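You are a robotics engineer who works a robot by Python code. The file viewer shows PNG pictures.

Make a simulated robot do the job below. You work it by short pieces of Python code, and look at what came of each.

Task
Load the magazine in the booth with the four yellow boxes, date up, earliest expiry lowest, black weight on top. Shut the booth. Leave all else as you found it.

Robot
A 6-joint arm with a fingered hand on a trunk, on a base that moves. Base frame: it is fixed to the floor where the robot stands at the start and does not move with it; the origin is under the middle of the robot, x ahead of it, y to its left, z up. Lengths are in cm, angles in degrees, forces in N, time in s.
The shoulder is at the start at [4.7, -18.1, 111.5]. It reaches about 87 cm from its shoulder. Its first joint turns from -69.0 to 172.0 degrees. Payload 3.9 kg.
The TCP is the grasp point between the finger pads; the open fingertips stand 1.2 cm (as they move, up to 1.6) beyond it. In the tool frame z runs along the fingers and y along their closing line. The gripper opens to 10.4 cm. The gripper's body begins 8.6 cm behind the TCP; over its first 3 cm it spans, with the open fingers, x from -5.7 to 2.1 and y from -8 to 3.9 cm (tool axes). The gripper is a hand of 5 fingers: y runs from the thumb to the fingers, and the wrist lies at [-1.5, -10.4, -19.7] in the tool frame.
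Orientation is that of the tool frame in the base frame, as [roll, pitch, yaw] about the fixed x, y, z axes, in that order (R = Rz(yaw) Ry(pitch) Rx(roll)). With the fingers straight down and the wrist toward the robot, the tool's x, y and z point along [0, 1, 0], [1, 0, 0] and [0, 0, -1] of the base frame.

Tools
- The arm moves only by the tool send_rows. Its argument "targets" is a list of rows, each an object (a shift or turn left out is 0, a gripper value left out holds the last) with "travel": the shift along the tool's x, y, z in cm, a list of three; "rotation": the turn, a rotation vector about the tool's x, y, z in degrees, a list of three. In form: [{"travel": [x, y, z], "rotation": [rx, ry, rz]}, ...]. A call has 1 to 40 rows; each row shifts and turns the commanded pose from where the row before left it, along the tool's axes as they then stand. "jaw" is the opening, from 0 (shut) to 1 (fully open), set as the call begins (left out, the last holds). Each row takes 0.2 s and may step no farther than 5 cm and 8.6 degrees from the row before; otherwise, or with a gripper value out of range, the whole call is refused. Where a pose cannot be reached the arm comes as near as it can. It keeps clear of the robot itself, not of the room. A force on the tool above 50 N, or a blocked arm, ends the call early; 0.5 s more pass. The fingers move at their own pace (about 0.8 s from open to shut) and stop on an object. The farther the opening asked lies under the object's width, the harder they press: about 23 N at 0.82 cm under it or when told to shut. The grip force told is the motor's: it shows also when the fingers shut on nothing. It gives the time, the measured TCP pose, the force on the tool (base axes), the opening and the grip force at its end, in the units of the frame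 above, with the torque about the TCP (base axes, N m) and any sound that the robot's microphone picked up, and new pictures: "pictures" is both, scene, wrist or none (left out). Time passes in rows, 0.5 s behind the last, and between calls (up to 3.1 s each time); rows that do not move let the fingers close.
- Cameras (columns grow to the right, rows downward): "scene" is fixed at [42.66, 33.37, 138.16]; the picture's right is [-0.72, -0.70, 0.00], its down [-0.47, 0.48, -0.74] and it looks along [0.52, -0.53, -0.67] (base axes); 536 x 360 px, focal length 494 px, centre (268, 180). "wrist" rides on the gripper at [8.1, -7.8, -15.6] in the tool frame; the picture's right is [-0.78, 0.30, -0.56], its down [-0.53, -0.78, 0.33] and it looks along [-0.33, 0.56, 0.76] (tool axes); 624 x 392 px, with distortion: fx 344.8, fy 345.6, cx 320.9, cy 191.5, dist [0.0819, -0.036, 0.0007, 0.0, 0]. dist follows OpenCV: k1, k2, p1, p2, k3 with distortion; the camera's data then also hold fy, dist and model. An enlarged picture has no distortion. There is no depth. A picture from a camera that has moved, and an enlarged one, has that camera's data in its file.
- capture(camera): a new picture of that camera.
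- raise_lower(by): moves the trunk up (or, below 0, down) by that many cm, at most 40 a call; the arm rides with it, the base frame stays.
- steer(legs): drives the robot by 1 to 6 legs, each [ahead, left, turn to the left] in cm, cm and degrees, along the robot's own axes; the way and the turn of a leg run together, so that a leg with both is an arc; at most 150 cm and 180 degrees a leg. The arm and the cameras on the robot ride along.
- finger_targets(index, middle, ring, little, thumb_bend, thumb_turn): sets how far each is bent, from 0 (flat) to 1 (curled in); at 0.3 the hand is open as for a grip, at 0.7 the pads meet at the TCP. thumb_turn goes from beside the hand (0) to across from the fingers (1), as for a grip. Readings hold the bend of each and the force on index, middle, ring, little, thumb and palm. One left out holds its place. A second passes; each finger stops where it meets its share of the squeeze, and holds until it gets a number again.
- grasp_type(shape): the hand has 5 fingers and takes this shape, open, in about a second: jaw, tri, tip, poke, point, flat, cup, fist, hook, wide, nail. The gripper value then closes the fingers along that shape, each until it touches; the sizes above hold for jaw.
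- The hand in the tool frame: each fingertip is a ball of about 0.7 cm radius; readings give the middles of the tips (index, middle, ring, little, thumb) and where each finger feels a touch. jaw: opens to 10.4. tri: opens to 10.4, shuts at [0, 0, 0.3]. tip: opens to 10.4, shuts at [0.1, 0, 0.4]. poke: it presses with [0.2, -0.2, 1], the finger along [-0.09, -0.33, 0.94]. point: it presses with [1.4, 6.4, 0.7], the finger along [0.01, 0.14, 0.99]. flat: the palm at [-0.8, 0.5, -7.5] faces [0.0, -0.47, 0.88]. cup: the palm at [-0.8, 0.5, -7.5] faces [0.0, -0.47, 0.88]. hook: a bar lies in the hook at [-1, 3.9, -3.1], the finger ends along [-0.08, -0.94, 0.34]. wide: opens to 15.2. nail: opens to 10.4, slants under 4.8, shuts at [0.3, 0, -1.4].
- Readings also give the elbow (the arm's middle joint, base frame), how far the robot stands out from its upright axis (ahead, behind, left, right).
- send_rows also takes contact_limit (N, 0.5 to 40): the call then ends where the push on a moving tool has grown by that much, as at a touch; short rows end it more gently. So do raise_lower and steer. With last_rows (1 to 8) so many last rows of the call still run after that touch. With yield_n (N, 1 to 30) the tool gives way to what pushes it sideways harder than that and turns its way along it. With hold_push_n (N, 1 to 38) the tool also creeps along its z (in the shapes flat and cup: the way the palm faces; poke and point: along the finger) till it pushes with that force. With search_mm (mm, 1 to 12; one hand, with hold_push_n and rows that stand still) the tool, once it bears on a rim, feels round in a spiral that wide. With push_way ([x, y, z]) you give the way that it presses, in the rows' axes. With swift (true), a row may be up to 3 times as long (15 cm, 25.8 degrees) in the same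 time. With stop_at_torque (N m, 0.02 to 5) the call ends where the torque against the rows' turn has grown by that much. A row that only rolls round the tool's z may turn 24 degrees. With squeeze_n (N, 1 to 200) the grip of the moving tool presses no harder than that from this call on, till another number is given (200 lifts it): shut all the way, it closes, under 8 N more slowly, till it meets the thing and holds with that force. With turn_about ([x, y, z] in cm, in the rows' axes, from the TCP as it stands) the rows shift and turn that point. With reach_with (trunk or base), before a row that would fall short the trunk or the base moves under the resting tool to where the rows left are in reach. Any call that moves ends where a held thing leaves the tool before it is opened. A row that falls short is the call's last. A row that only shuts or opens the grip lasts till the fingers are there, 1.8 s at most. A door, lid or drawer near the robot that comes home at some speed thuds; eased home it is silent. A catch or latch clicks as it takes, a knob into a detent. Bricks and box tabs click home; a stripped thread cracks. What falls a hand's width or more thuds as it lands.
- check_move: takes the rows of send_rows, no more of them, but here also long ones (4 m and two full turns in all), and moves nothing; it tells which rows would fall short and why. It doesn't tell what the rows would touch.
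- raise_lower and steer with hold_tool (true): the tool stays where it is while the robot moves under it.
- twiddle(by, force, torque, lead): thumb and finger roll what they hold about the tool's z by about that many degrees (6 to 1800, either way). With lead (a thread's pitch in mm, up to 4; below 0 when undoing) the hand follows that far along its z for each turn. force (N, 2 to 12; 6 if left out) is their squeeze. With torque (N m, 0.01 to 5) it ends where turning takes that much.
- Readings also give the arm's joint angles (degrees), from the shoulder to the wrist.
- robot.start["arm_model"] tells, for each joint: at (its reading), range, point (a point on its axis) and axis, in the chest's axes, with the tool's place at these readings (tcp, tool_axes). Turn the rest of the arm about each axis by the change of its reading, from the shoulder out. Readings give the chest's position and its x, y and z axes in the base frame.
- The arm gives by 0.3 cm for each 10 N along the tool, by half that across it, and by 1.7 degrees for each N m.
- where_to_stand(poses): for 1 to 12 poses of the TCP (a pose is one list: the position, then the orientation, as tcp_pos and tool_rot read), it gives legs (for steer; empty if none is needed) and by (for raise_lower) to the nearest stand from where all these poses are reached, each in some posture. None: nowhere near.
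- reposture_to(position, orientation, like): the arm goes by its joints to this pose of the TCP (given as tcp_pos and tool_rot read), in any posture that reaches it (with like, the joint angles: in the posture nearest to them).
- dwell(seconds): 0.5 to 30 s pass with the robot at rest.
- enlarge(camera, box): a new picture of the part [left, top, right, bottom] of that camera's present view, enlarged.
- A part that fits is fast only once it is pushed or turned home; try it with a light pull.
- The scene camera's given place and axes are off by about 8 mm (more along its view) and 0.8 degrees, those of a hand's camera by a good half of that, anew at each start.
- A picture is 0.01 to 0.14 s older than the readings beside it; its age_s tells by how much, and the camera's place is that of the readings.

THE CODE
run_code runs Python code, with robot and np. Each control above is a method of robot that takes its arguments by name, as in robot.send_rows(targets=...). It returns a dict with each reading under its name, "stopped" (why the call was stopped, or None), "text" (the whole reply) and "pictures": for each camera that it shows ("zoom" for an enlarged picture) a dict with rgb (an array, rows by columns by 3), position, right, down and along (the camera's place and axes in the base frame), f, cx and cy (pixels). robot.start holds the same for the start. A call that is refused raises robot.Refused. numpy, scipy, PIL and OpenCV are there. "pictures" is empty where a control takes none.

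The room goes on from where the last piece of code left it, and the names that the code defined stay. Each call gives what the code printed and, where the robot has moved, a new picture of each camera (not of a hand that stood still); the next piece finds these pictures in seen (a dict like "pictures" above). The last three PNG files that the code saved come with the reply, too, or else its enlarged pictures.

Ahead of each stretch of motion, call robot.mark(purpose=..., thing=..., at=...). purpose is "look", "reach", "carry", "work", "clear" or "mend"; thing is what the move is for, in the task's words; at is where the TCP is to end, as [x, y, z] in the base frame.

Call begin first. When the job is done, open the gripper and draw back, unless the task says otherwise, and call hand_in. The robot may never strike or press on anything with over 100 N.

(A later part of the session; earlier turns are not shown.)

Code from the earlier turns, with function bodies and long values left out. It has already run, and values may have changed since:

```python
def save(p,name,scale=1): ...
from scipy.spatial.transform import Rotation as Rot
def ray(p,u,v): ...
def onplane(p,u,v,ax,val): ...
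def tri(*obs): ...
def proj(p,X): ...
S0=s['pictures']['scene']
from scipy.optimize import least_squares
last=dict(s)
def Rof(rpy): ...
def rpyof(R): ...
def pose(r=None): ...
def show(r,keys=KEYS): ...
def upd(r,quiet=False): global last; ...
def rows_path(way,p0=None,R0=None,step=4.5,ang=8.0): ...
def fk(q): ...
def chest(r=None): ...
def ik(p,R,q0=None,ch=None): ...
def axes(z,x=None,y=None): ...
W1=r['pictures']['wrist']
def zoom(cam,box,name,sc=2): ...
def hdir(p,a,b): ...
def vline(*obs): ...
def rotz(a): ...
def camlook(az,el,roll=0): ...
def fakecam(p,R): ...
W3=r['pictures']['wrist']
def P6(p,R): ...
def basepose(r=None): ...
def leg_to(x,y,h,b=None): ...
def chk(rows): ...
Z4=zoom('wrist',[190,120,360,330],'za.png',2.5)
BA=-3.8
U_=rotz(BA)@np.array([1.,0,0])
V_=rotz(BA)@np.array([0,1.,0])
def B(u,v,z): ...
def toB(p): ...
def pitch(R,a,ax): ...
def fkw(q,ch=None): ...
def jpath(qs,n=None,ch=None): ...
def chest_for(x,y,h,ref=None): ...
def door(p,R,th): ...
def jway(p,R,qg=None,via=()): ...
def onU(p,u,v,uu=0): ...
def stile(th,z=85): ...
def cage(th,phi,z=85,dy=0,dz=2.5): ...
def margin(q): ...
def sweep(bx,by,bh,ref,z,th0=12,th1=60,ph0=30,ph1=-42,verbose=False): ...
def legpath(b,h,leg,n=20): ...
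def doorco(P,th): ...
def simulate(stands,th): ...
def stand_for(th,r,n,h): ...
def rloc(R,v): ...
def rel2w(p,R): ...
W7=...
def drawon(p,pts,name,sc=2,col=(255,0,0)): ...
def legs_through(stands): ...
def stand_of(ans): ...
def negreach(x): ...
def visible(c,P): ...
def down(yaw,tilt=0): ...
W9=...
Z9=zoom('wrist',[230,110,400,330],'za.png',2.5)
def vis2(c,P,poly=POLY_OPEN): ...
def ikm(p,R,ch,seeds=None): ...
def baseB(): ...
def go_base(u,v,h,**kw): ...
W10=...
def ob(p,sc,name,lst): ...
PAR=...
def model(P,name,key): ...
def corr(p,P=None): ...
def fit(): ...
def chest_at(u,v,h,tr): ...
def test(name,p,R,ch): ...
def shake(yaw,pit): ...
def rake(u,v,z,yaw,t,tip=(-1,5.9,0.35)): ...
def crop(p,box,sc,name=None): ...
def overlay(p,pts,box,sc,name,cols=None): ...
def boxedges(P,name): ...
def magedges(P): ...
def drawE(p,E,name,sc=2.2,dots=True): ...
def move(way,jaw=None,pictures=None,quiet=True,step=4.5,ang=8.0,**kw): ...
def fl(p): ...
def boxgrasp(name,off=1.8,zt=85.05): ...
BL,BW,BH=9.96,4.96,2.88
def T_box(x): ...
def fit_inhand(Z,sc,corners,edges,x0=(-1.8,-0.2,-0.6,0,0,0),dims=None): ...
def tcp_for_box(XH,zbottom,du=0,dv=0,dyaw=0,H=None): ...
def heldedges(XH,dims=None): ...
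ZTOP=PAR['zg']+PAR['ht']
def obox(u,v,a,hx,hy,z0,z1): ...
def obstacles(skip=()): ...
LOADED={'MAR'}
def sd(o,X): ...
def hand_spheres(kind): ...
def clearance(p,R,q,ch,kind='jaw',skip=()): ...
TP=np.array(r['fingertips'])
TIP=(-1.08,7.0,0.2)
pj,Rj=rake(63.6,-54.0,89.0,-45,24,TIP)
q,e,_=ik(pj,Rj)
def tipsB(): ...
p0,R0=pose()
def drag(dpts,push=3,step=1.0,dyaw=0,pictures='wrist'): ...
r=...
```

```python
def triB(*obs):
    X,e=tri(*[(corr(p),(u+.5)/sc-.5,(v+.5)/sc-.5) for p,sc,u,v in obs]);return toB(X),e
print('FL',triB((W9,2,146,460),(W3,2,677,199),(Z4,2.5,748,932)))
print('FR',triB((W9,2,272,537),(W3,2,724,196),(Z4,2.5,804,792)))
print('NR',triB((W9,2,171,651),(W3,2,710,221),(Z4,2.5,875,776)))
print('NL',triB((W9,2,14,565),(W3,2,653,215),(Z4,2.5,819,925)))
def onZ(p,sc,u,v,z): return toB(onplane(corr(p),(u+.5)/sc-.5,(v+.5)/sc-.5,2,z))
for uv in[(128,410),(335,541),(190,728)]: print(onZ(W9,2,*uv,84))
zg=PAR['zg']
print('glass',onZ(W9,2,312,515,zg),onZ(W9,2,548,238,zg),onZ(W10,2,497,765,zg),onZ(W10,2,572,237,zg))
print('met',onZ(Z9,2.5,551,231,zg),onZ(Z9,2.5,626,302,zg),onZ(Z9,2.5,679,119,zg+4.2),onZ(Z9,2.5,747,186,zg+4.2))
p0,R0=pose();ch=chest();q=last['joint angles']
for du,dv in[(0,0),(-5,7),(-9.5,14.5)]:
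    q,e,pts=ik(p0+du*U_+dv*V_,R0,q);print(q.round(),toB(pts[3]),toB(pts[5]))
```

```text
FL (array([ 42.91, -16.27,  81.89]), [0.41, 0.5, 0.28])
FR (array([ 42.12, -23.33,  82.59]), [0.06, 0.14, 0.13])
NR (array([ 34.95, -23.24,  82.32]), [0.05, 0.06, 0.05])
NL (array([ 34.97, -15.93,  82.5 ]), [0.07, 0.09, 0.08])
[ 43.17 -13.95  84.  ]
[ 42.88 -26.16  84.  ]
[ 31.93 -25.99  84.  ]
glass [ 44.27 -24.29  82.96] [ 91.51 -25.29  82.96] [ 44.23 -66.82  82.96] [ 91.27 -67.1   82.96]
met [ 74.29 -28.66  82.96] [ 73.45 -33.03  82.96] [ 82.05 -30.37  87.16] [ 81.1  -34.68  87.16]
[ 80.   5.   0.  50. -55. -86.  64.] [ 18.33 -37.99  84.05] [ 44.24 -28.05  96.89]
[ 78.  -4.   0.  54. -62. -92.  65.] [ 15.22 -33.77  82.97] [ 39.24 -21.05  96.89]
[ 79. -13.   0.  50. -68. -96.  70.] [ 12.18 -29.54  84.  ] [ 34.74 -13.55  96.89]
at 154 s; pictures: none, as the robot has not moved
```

```python
_ob=obstacles
def obstacles(skip=()):
    O=_ob();O['plate']=obox(38.5,-20,0,5.7,6,60,82.7);O['met']=obox(77.7,-31.5,-12,4.3,2.4,82.9,87.4);O['shelf']=obox(67.8,-45.8,0,24.2,22,76,PAR['zg'])
    O['conv2']=obox(90,-3,0,20,19,76,92)
    return {k:v for k,v in O.items() if k not in skip}
r=drag([(-10.1,14.3)],step=1.5);print(tipsB()[:3],r['finger forces'])
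PAR['JUNu']+=-12.1;PAR['JUNv']+=23.3
TIP=tuple(np.array(last['fingertips'])[:3].mean(0));print(TIP)
p0,R0=pose()
pn,Rn=rake(74.8,-40,88.6,-12,26,TIP)
mid=rake(66,-37,91,-28,25,TIP)
for p,R in(mid,(pn,Rn)):
    q,e,_=ik(p,R);print(q.round(),e,clearance(p,R,q,chest(),'rake'),toB(p+R@np.array(last['fingertips'][4])))
```

```text
[(0.0, (5.0, 'shelf', 30))]
tcp [ 47.67 -25.07  83.44] F [1.1, 0.8, 2.4] w 15.87 q [77.9, -13.3, 0.0, 52.8, -69.1, -96.7, 68.0]   ('touch', [[0.64, 6.61, 0.38], [-1.26, 7.16, 0.69], [-3.07, 6.31, 0.3], None, None])
[[ 52.56 -28.9   86.35]
 [ 51.57 -30.76  86.33]
 [ 49.78 -31.34  86.37]] [0.3, 1.4, 1.2, 0.0, 0.0, 0.0]
(np.float64(-1.18), np.float64(6.933333333333333), np.float64(-0.04))
[ 87.   3.   0.  44. -49. -75.  54.] 5.754174627241879e-12 (7.8, 'plate', 10) [ 59.4  -19.92  94.21]
[ 92.  13.   0.  29. -34. -51.  42.] 3.309455579532772e-14 (4.3, 'met', 39) [ 63.69 -25.39  91.57]
at 157 s; pictures: scene, wrist
```

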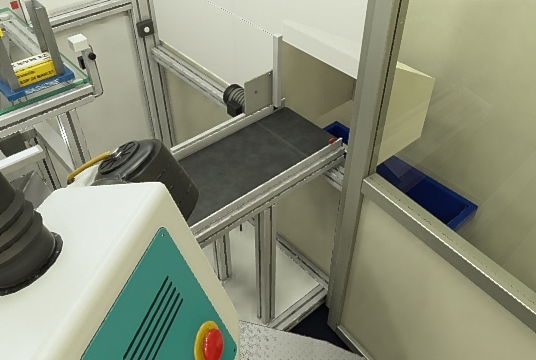

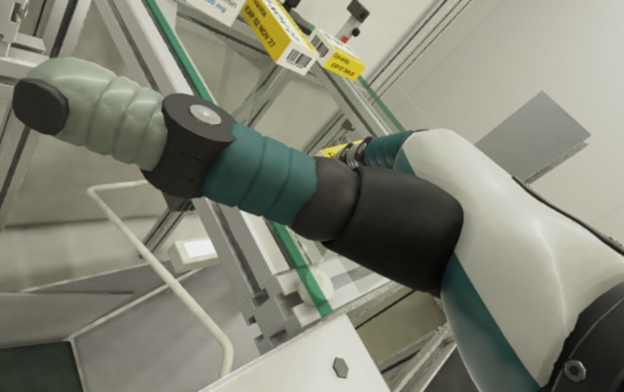

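```python
def touch_top(u,v,ztop,yaw,t,pre=(),limit=2):
    pn,Rn=rake(u,v,ztop+0.7+1.6,yaw,t,TIP)
    move(list(pre)+[(pn,Rn,3.5)])
    r=move([(pn+np.array([0,0,-0.9]),Rn,0.5),(pn+np.array([0,0,-2.4]),Rn,0.15)],contact_limit=limit)
    print(tipsB()[:3],r['finger forces']);return r
ZT=PAR['zg']+PAR['H']
print(ik(*rake(74.8,-40,88,-18,27,TIP))[:2])
robot.mark(purpose='reach',thing='yellow box 02 NOV 27',at=fl(rake(74.8,-40,86.5,-18,27,TIP)[0]))
r=touch_top(74.8,-40,ZT,-18,27,pre=[(p0+np.array([0,0,2.2]),Rj,1.2),mid+(4,)])
if r['stopped']:
    robot.mark(purpose='work',thing='yellow box 02 NOV 27',at=fl(rake(50.7,-43.5,86.5,7,27,TIP)[0]))
    r=drag([(-8,-1),(-16,-2.3),(-23.6,-3.4)],step=1.5,dyaw=25);print(tipsB()[:3],r['finger forces'])
```

```text
(array([ 97.77,  11.48,   0.  ,  14.09, -47.46, -47.69,  57.79]), 4.088837023660738e-12)
tcp [ 69.2  -37.19  84.77] F [-0.5, -0.2, -0.5] w 15.79 q [94.0, 11.3, 0.0, 22.9, -43.9, -51.6, 53.7]   
tcp [ 69.29 -36.88  83.26] F [0.4, -0.9, 1.6] w 15.88 q [94.5, 11.2, 0.0, 18.4, -46.9, -48.8, 57.7] stopped in row 10: the force on the tool changed by as much as was asked; the commanded pose now lies on the row's line, as far along as the tool got  ('touch', [None, [-1.17, 6.95, 0.64], [-2.77, 6.22, 0.27], None, None])
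[[ 75.25 -38.04  86.6 ]
 [ 75.18 -40.06  86.35]
 [ 73.85 -41.29  86.4 ]] [0.1, 0.8, 1.4, 0.1, 0.1, 0.1]
[(0.0, (1.6, 'saline', 6)), (0.0, (-3.8, 'saline', 6)), (0.0, (-2.9, 'saline', 7))]
tcp [ 44.87 -42.96  83.13] F [-0.1, 0.1, 4.0] w 15.98 q [40.0, 30.7, 0.0, 123.6, 1.9, -86.2, 30.9]   ('touch', [[0.38, 6.44, 0.4], [-1.22, 7.03, 0.67], [-2.99, 6.37, 0.32], None, None])
[[ 50.69 -41.79  86.37]
 [ 51.59 -43.36  86.3 ]
 [ 50.98 -45.32  86.24]] [1.4, 1.2, 0.3, 0.1, 0.0, 0.0]
at 167 s; pictures: scene, wrist
```

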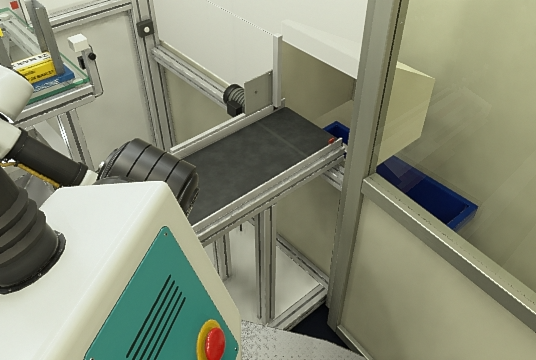

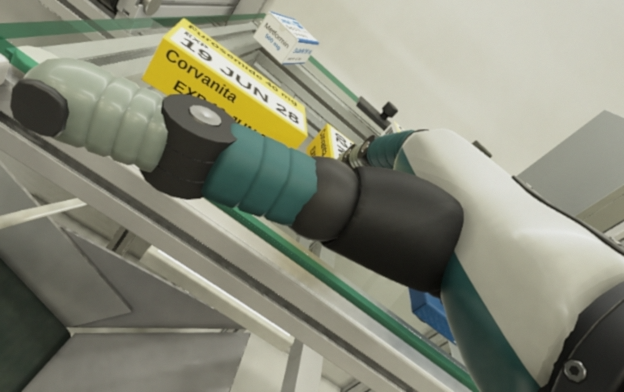

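```python
print('elbow now',toB(last['elbow']))
c1=triB((S0,2.5,42,577),(W1,2,729,710));c2=triB((S0,2.5,297,457),(W1,2,908,726));c4=triB((S0,2.5,75,637),(W1,2,711,745))
print(c1,c2,c4)
print('W7',triB((S0,2.5,297,457),(W7,2,503,586)),triB((S0,2.5,338,503),(W7,2,531,598)),triB((S0,2.5,75,637),(W7,2,489,712)),triB((S0,2.5,98,677),(W7,2,540,715)))
for z in(70,72): print([onZ(S0,2.5,u,v,z).round(1).tolist() for u,v in[(42,577),(297,457),(338,503),(75,637)]])
ch=chest();q=last['joint angles']
for t in np.linspace(1,0,9):
    p,R=rake(74.8-23.6*t,-40-3.4*t,86.4,-18+25*t,27,TIP);q,e,pts=ik(p,R,q);print(round(t,2),q.round(),toB(pts[3]),toB(pts[5]))
Zs=zoom('scene',[0,100,260,275],'za.png',2.4)
```

```text
elbow now [ 10.69 -58.58  71.87]
(array([ 28.59, -39.89,  66.87]), [0.25, 0.25]) (array([ 27.9 , -61.25,  66.97]), [0.05, 0.05]) (array([ 22.24, -39.58,  66.26]), [0.06, 0.06])
W7 (array([ 22.69, -60.22,  68.12]), [2.71, 2.71]) (array([ 22.87, -62.42,  62.24]), [1.91, 1.91]) (array([ 23.18, -39.51,  66.18]), [0.68, 0.68]) (array([ 21.85, -39.72,  61.45]), [0.12, 0.12])
[[25.5, -39.7, 70.0], [24.6, -60.1, 70.0], [17.8, -59.8, 70.0], [18.4, -39.2, 70.0]]
[[23.2, -39.5, 72.0], [22.4, -59.3, 72.0], [15.8, -59.1, 72.0], [16.4, -39.1, 72.0]]
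1.0 [ 41.  30.   0. 122.   2. -86.  30.] [ 11.04 -58.43  72.08] [ 27.   -46.69  96.04]
0.88 [ 46.  25.   0. 114.  -4. -84.  27.] [ 12.23 -54.3   72.25] [ 29.8  -44.94  96.04]
0.75 [ 52.  21.   0. 106.  -9. -82.  26.] [ 13.41 -51.11  73.13] [ 32.68 -43.19  96.04]
0.62 [ 57.  18.   0.  97. -14. -78.  26.] [ 14.62 -48.5   74.49] [ 35.63 -41.43  96.04]
0.5 [ 62.  16.   0.  86. -19. -74.  28.] [ 15.87 -46.29  76.28] [ 38.66 -39.68  96.04]
0.38 [ 67.  14.   0.  75. -23. -69.  31.] [ 17.19 -44.36  78.56] [ 41.75 -37.93  96.04]
0.25 [ 74.  13.   0.  62. -29. -64.  36.] [ 18.58 -42.64  81.49] [ 44.92 -36.19  96.04]
0.12 [ 82.  12.   0.  45. -35. -58.  44.] [ 20.05 -41.08  85.57] [ 48.16 -34.47  96.04]
0.0 [ 97.  11.   0.  11. -50. -46.  61.] [ 21.75 -39.81  94.08] [ 51.47 -32.76  96.04]
at 167 s; pictures: za.png
```

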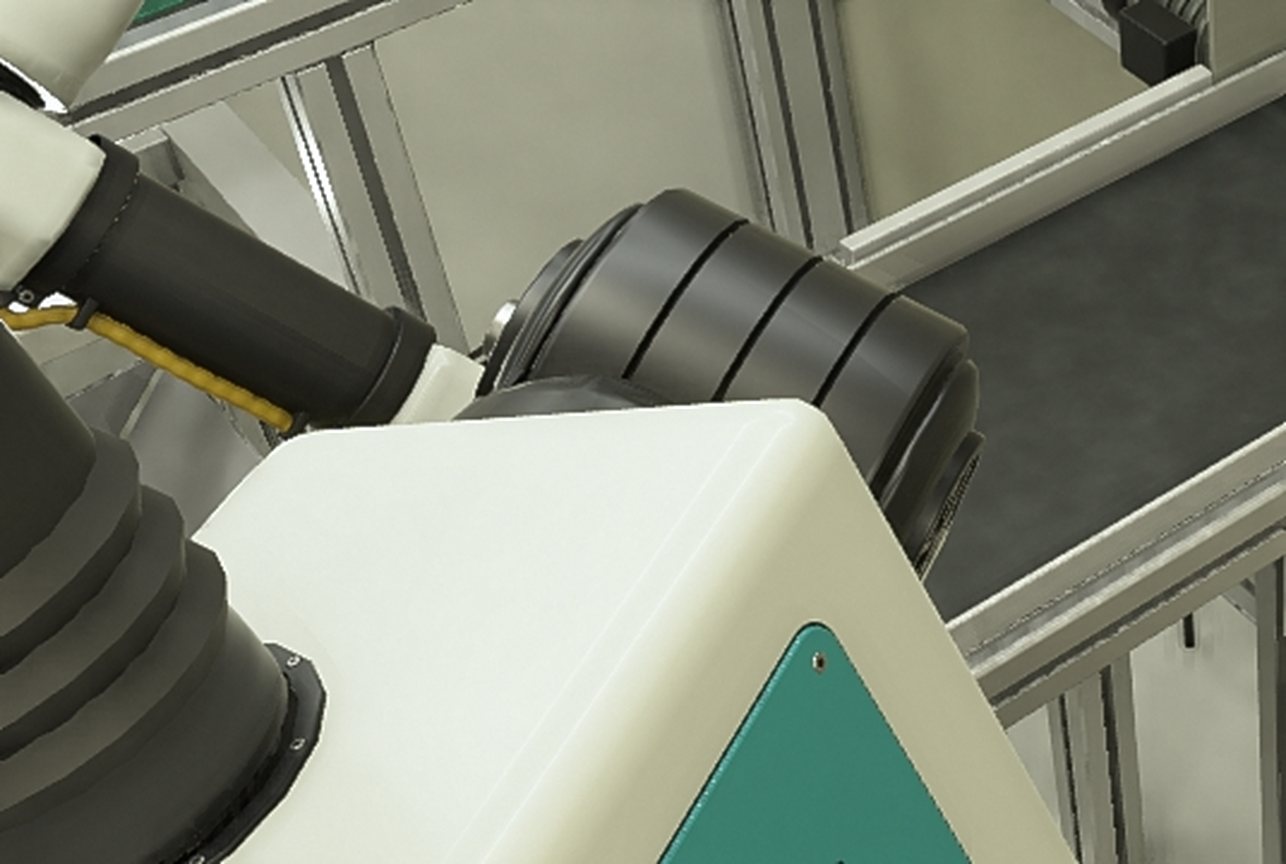

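```python
_ob2=obstacles
def obstacles(skip=()):
    O=_ob2();O['saline']=obox(25.3,-50.5,-2,3.6,11,61,67);O['conv']=obox(20,-30,0,14,80,55,62);O['rail']=obox(8,-30,0,2,80,55,65);O['rail2']=obox(33,-30,0,2,80,55,65.5)
    return {k:v for k,v in O.items() if k not in skip}
def pathclear(way,kind='jaw',skip=(),step=2.5):
    p0,R0=pose();rows=rows_path(way,step=step,ang=6);q=last['joint angles'];ch=chest();p,R=p0,R0;worst=(99,);emax=0;j6=0
    for row in rows:
        p=p+R@np.array(row['travel']);R=R@Rot.from_rotvec(np.radians(row['rotation'])).as_matrix()
        q,e,_=ik(p,R,q,ch);c=clearance(p,R,q,ch,kind,skip);emax=max(emax,e);j6=min(j6,q[5])
        if c[0]<worst[0]: worst=c+(toB(p).round(1).tolist(),)
    print('clear',worst,'ik err',round(emax,2),'J6 min',round(j6));return worst[0]
PAR['NOVu'],PAR['NOVv'],PAR['NOVa']=51.3,-43.4,179.4+22
p0,R0=pose()
pg2,Rg2=boxgrasp('NOV',zt=85.2);print(toB(pg2),rpyof(Rg2))
way=[(p0+np.array([0,0,3]),R0,1.5),(B(49,-40,92),down(BA-25,15)),(pg2+np.array([0,0,5.5]),Rg2)]
if pathclear(way,skip=('NOV',))>1:
    robot.mark(purpose='reach',thing='yellow box 02 NOV 27',at=fl(pg2))
    r=move(way,jaw=1.0,squeeze_n=200,pictures='wrist');print(r['bend'],r['fingertips'])
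    W17=r['pictures']['wrist'];drawE(W17,boxedges(PAR,'NOV')+boxedges(PAR,'JUN'),'w1.png');save(W17,'w2.png',2.2)
```

```text
[ 52.98 -42.74  85.2 ] [180.    0.   17.6]
clear (1.1, 'mag', 36, [53.0, -42.7, 90.7]) ik err 0.0 J6 min -113
tcp [ 53.14 -42.83  90.69] F [0.0, -0.2, 0.0] w 10.19 q [99.7, 10.4, 0.0, 37.4, -39.2, -113.3, 72.4]   
[0.3, 0.3, 0.3, 0.33, 0.3, 0.97] [[0.55, 5.87, 0.29], [-1.17, 5.96, 0.41], [-2.78, 5.88, -0.01], [-4.29, 5.44, -1.71], [0.06, -6.07, 0.21]]
at 171 s; pictures: scene, wrist, w1.png, w2.png
```

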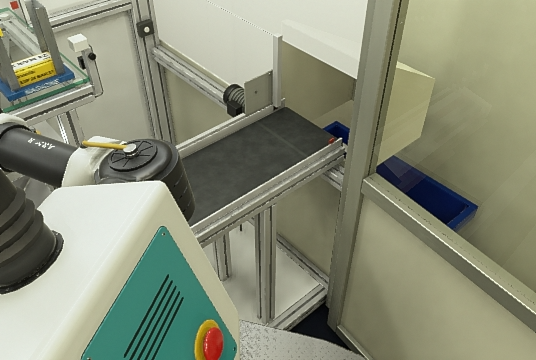

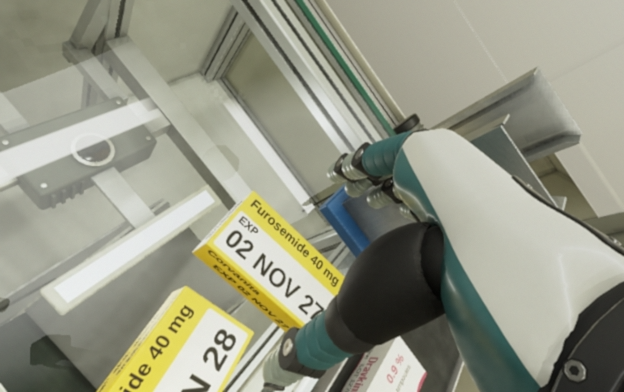

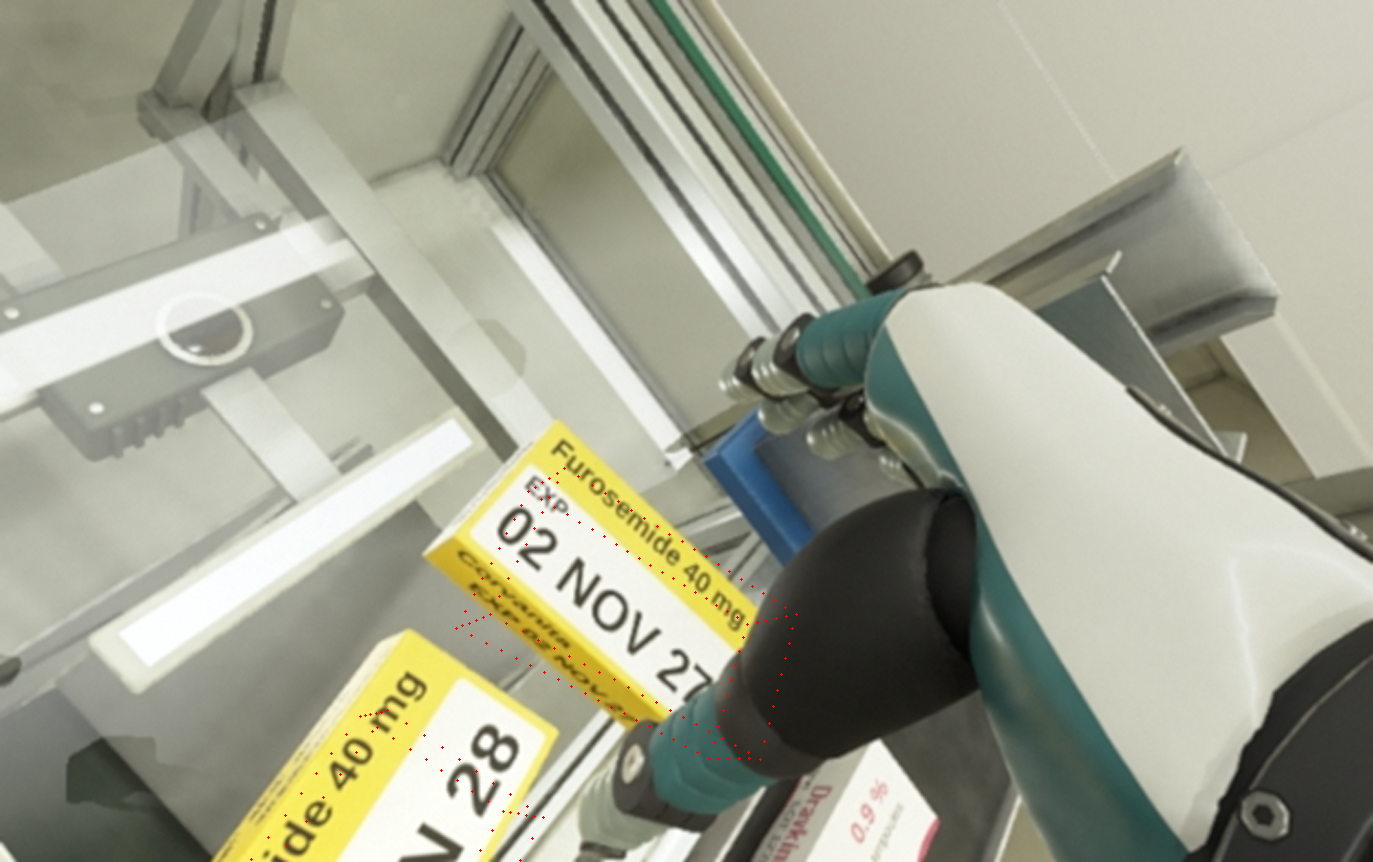

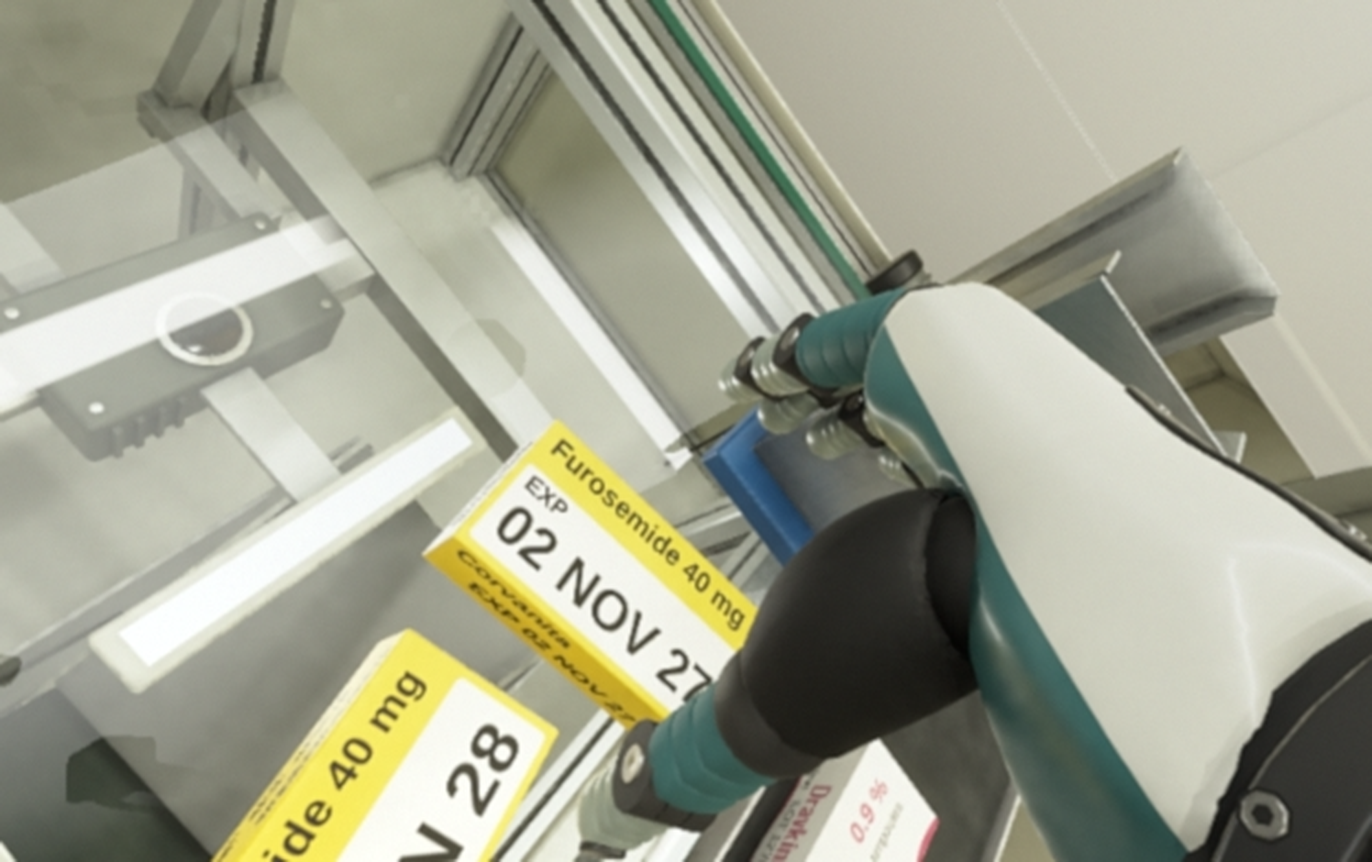

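```python
Z17=zoom('wrist',[90,170,370,392],'za.png',2.2)
```

```text
at 171 s; pictures: za.png
```

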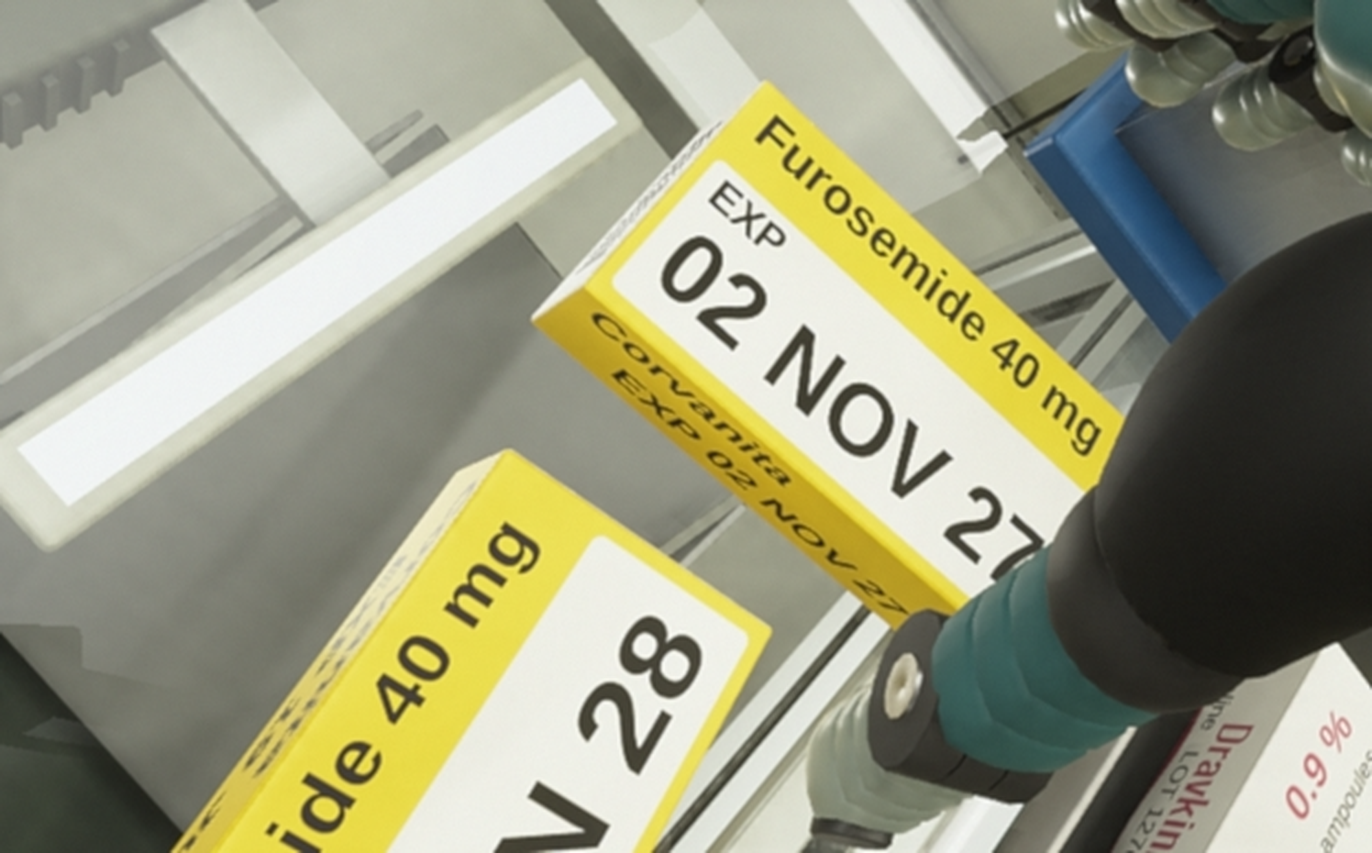

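```python
def fit_table(name,Z,sc,corners,edges=()):
    c=corr(Z);P=dict(PAR)
    def res(x):
        P[name+'u'],P[name+'v'],P[name+'a']=x;o=[]
        for k,uv in corners: o+=list((proj(c,model(P,name,k))[0]+.5)*sc-.5-np.array(uv))
        for (k1,k2),uv in edges:
            a,b_=(proj(c,[model(P,name,k1),model(P,name,k2)])+.5)*sc-.5;d=(b_-a)/np.linalg.norm(b_-a);e=np.array(uv)-a;o.append(d[0]*e[1]-d[1]*e[0])
        return np.array(o)
    r=least_squares(res,[PAR[name+'u'],PAR[name+'v'],PAR[name+'a']]);PAR[name+'u'],PAR[name+'v'],PAR[name+'a']=map(float,r.x);print(name,r.x,r.fun.round(1))
fit_table('NOV',Z17,2.2,[((-1,1,1),(765,79)),((-1,-1,1),(583,288)),((-1,-1,0),(532,320))],[(((-1,1,1),(1,1,1)),(1122,413)),(((-1,-1,1),(1,-1,1)),(950,610)),(((-1,-1,0),(1,-1,0)),(890,628))])
fit_table('JUN',Z17,2.2,[((1,1,1),(508,448)),((1,-1,1),(772,630))],[(((1,-1,1),(-1,-1,1)),(652,852)),(((1,1,1),(-1,1,1)),(218,852))])
pg2,Rg2=boxgrasp('NOV',zt=85.05);print(toB(pg2),rpyof(Rg2),ik(pg2,Rg2)[:2])
for nm,t in dict(thumb=(0,-4.5,0.3),idx=(0.6,4.4,0.4),ring=(-2.8,4.5,0),little=(-4.3,4.4,-1.3),thumbIP=(0,-6,-2.5)).items():
    X=toB(pg2+Rg2@np.array(t))[None];print(nm,X[0],{k:round(float(sd(o,X)[0]),1) for k,o in obstacles().items() if k in('JUN','mag','magbase','NOV')})
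pathclear([(pg2,Rg2)],skip=('NOV',))
```

```text
NOV [ 52.83 -43.13 189.37] [ 0.8  2.2 -0.3 -2.1 -1.6  1.4 -3.9  4.1  0.4]
JUN [ 52.54 -33.3  -75.73] [ 0.1  1.5  0.7 -1.   0.2 -0.9]
[ 54.61 -42.84  85.05] [180.     0.     5.57] (array([ 108.14,   10.38,    0.  ,    8.16,  -37.18, -103.4 ,   95.19]), 6.526804808594914e-12)
thumb [ 53.88 -38.4   84.75] {'mag': 13.6, 'magbase': 12.3, 'NOV': 2.0, 'JUN': 0.3}
idx [ 55.92 -47.08  84.65] {'mag': 5.9, 'magbase': 4.3, 'NOV': 1.9, 'JUN': 9.2}
ring [ 52.58 -47.74  85.05] {'mag': 4.2, 'magbase': 3.0, 'NOV': 2.0, 'JUN': 9.1}
little [ 51.08 -47.88  86.35] {'mag': 4.1, 'magbase': 3.3, 'NOV': 2.0, 'JUN': 9.1}
thumbIP [ 53.63 -36.92  87.55] {'mag': 15.1, 'magbase': 14.1, 'NOV': 3.9, 'JUN': 1.7}
clear (0.6, 'JUN', 39, [54.6, -42.8, 85.1]) ik err 0.0 J6 min -111
at 171 s; pictures: none, as the robot has not moved
```

```python
Rg2b=rotz(4)@Rg2;pg2b=pg2+Rg2[:,1]*0.1
print(ik(pg2b,Rg2b)[:2])
r=move([(pg2b+np.array([0,0,2.6]),Rg2b,1.0)],jaw=0.59)
print(r['fingertips'])
r=move([(pg2b,Rg2b,0.4)],contact_limit=3,pictures='wrist');print(tipsB())
drawE(r['pictures']['wrist'],boxedges(PAR,'NOV')+boxedges(PAR,'JUN'),'w1.png')
```

```text
(array([ 101.46,   10.67,    0.  ,   21.91,  -37.14, -106.74,   87.52]), 1.3453162899782579e-11)
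tcp [ 54.87 -42.84  87.57] F [0.5, 0.0, -0.3] w 5.97 q [105.7, 10.5, 0.0, 18.3, -38.1, -106.9, 87.2]   
[[0.6, 3.69, 0.4], [-1.11, 3.82, 0.38], [-2.86, 3.92, -0.04], [-4.15, 4.09, -1.2], [0.03, -3.82, 0.29]]
tcp [ 54.57 -43.05  85.17] F [-0.3, 0.0, 0.1] w 6.04 q [99.7, 10.7, 0.0, 26.0, -37.5, -108.5, 86.2]   
[[ 56.   -46.61  84.8 ]
 [ 54.37 -47.02  84.8 ]
 [ 52.69 -47.52  85.21]
 [ 51.47 -47.98  86.37]
 [ 53.72 -39.32  84.87]]
at 174 s; pictures: scene, wrist, w1.png
```

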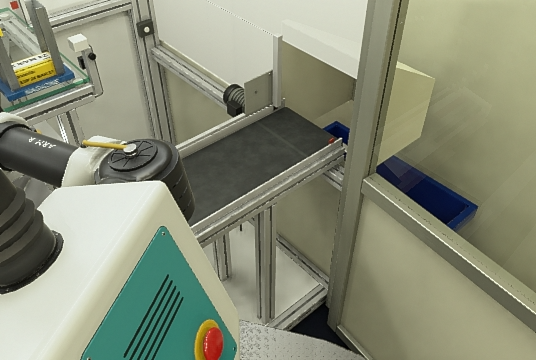

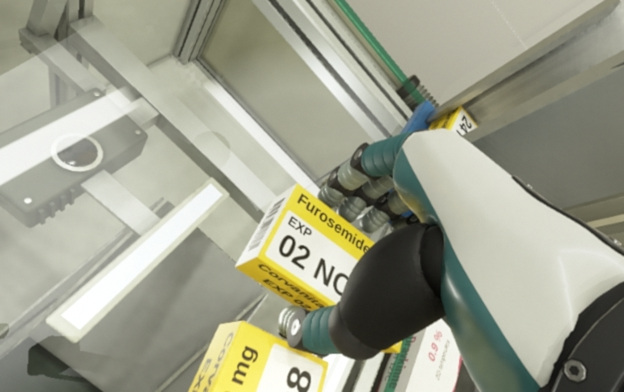

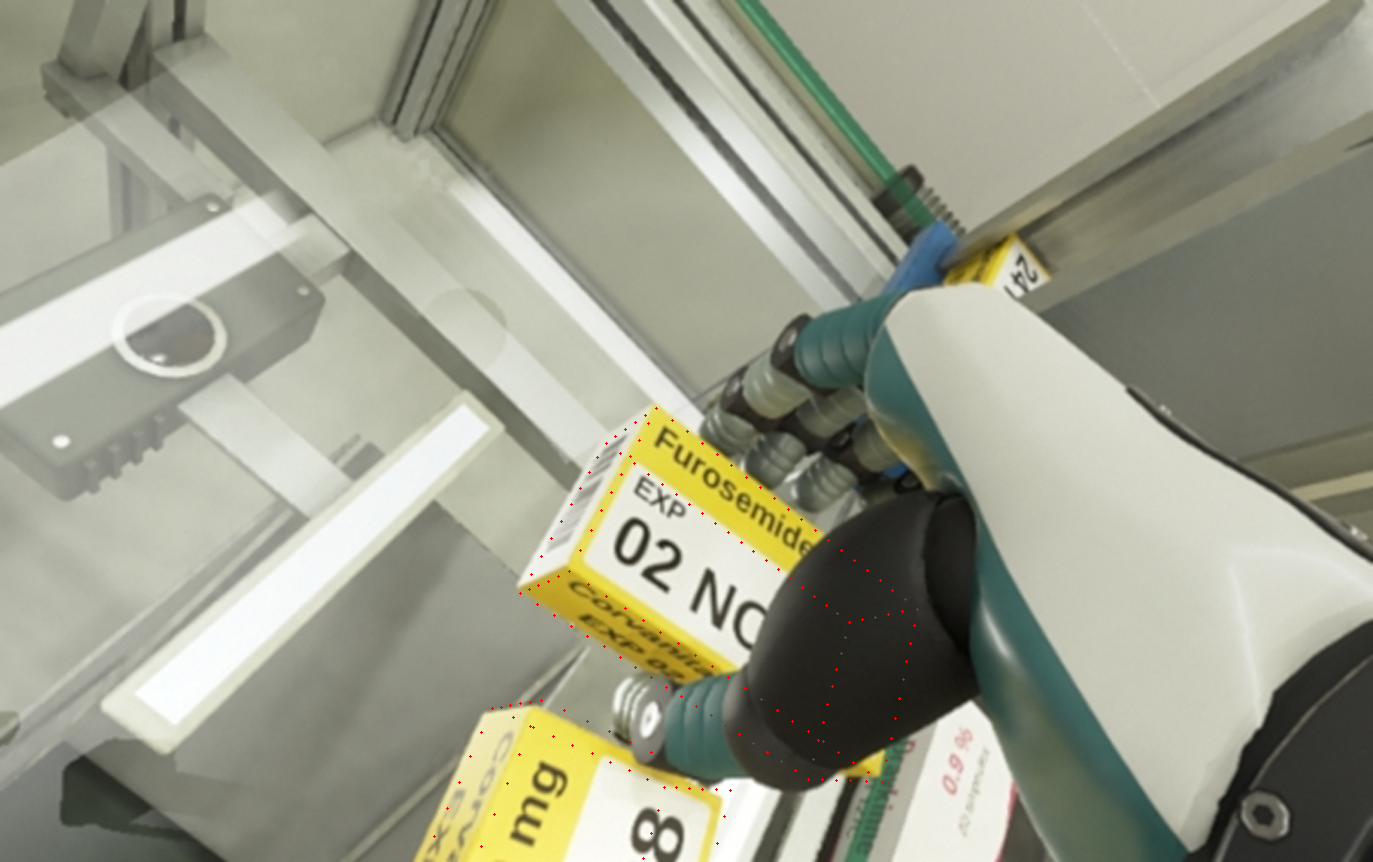

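```python
r=upd(robot.send_rows(targets=[{'travel':[0,0,0]}]*3,jaw=0.0,squeeze_n=10),True)
print(r['width'],r['finger forces'],r.get('touch'))
p0,R0=pose()
way=[(p0+np.array([0,0,1.5])-0.3*U_,R0,1.0),(B(53.5,-42.5,89.5),down(BA-65,3),2),(B(52.5,-41.5,91.5),down(BA-12,6))]
if 4.2<r['width']<5.3 and pathclear(way,skip=('NOV','JUN'))>1:
    robot.mark(purpose='carry',thing='yellow box 02 NOV 27',at=fl(B(49.7,-55.7,90)))
    r=move(way)
    r=upd(robot.raise_lower(by=12),True);print(toB(r['tcp_pos']),r['stopped'],r['joint angles'],r['trunk travel left (down, up)'],r['finger forces'])
    Z18=zoom('wrist',[150,170,370,392],'za.png',2.2)
```

```text
4.29 [5.4, 2.5, 1.9, 0.0, 9.4, 0.1] [[0.68, 2.4, 0.4], [-1.07, 2.3, 0.36], [-2.75, 2.19, -0.04], None, [-0.03, -2.7, 0.22]]
clear (1.2, 'mag', 36, [54.4, -43.0, 85.9]) ik err 0.0 J6 min -110
tcp [ 52.37 -41.55  91.35] F [-0.3, -0.3, 0.1] w 4.15 q [81.8, 15.8, 0.0, 80.7, -14.9, -106.6, 22.7]   ('touch', [[0.62, 2.43, 0.3], [-1.06, 2.22, 0.39], [-2.71, 2.21, -0.02], None, [0.03, -2.59, 0.33]])
[ 52.31 -41.4  103.1 ] None [74.5, 13.4, 0.0, 67.9, -16.9, -97.1, 25.4] [-22.3, 23.4] [5.0, 2.9, 1.8, 0.0, 9.7, 0.1]
at 181 s; pictures: scene, wrist, za.png
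```

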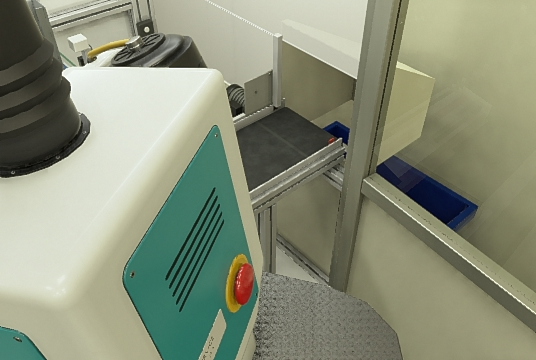

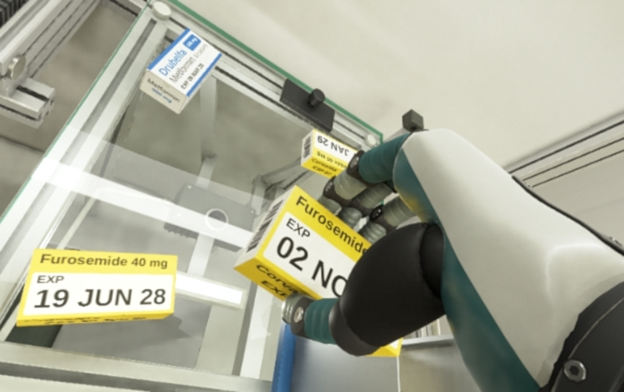

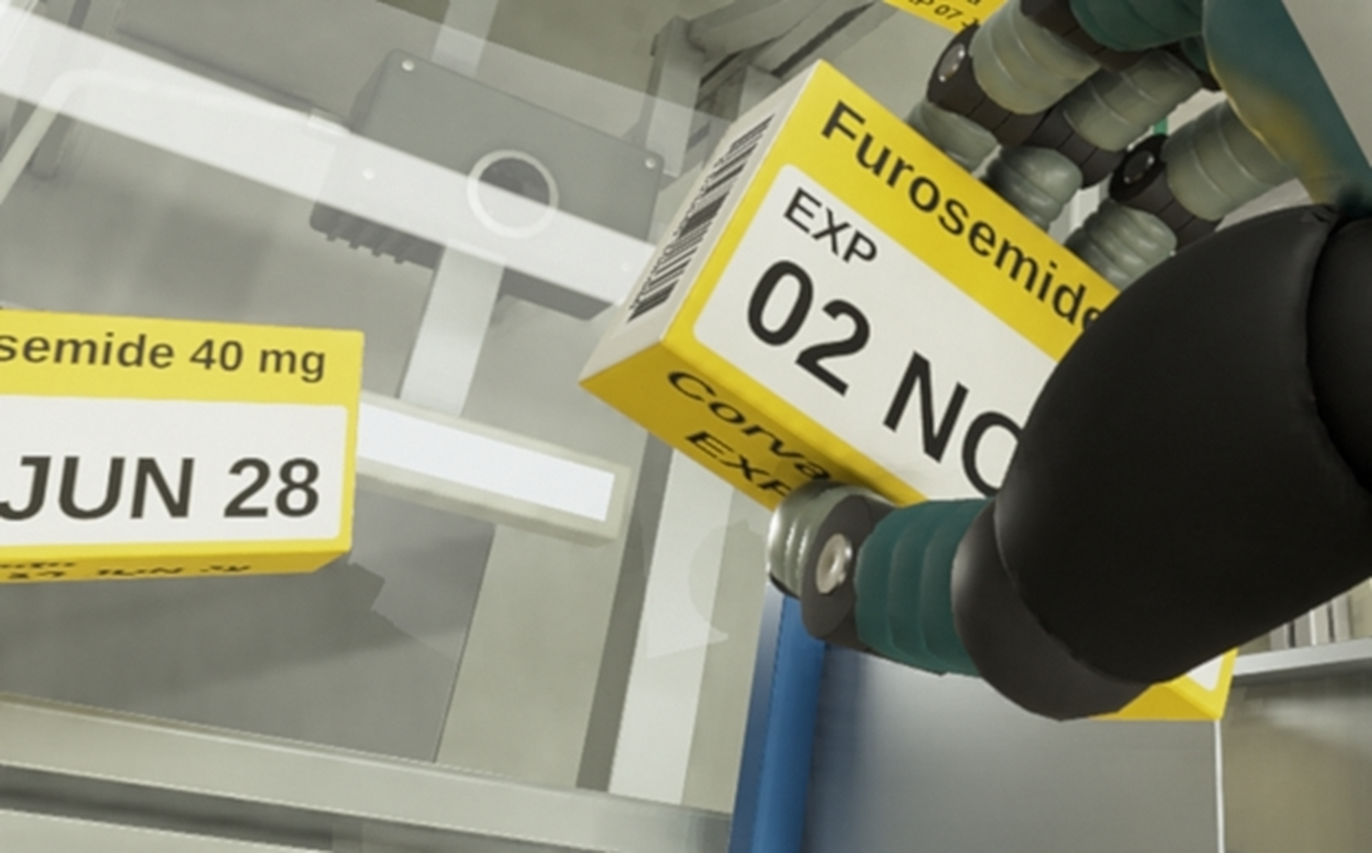

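```python
XH=fit_inhand(Z18,2.2,[((1,1,0),(820,59)),((1,-1,0),(661,343)),((1,-1,1),(580,383)),((-1,-1,0),(1221,718))],[(((1,1,0),(-1,1,0)),(1118,291)),(((1,-1,1),(-1,-1,1)),(772,508)),(((-1,-1,0),(-1,-1,1)),(1090,718))])
fit_table('JUN',Z18,2.2,[((1,1,1),(363,333)),((1,-1,1),(350,549)),((1,-1,0),(313,572))],[(((1,1,1),(-1,1,1)),(0,310)),(((1,-1,0),(-1,-1,0)),(0,582))])
LOADED.add('NOV')
pa,Ra=tcp_for_box(XH,ZTOP+1.6);pt,Rt=tcp_for_box(XH,ZTOP+0.5);print(toB(pt),rpyof(Rt))
r=move([(pa+V_*0.5,Ra,3),(pt,Rt,0.6)],pictures='wrist')
Z19=zoom('wrist',[150,170,370,392],'za.png',2.2);drawE(Z19,heldedges(XH)+magedges(PAR),'zb.png')
def boxerr(XH):
    p_,R_=pose();t,Rr=T_box(XH);Rb=R_@Rr;c=toB(p_+R_@t+Rb[:,2]*BH);Rn=down(BA+PAR['Ma']+90,0)
    return np.r_[c[0]-PAR['Mu'],c[1]-PAR['Mv'],c[2]],np.degrees(Rot.from_matrix(Rn.T@Rb).as_rotvec())
print(boxerr(XH))
```

```text
in hand [-1.76 -0.2  -0.5   0.66 -1.57  5.  ] res [ 0.9  0.7 -0.3 -1.2  0.   1.6 -1.1 -0.1  2.1 -1.2 -0.2]
JUN [ 52.51 -33.26 -76.24] [-0.3 -1.1 -0.4  2.   0.8 -0.9 -0.4  0.2]
[ 49.57 -55.78 101.73] [179.27  -1.54  90.78]
tcp [ 49.62 -55.8  102.  ] F [0.8, -0.4, -0.6] w 4.23 q [62.6, 41.0, 0.0, 84.8, 24.1, -103.8, 15.8]   ('touch', [[0.67, 2.39, 0.42], [-0.99, 2.32, 0.37], [-2.76, 2.17, 0.01], None, [0.01, -2.63, 0.31]])
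(array([ 0.04, -0.02, 99.57]), array([0.04, 0.15, 0.18]))
at 183 s; pictures: scene, wrist, za.png, zb.png
```

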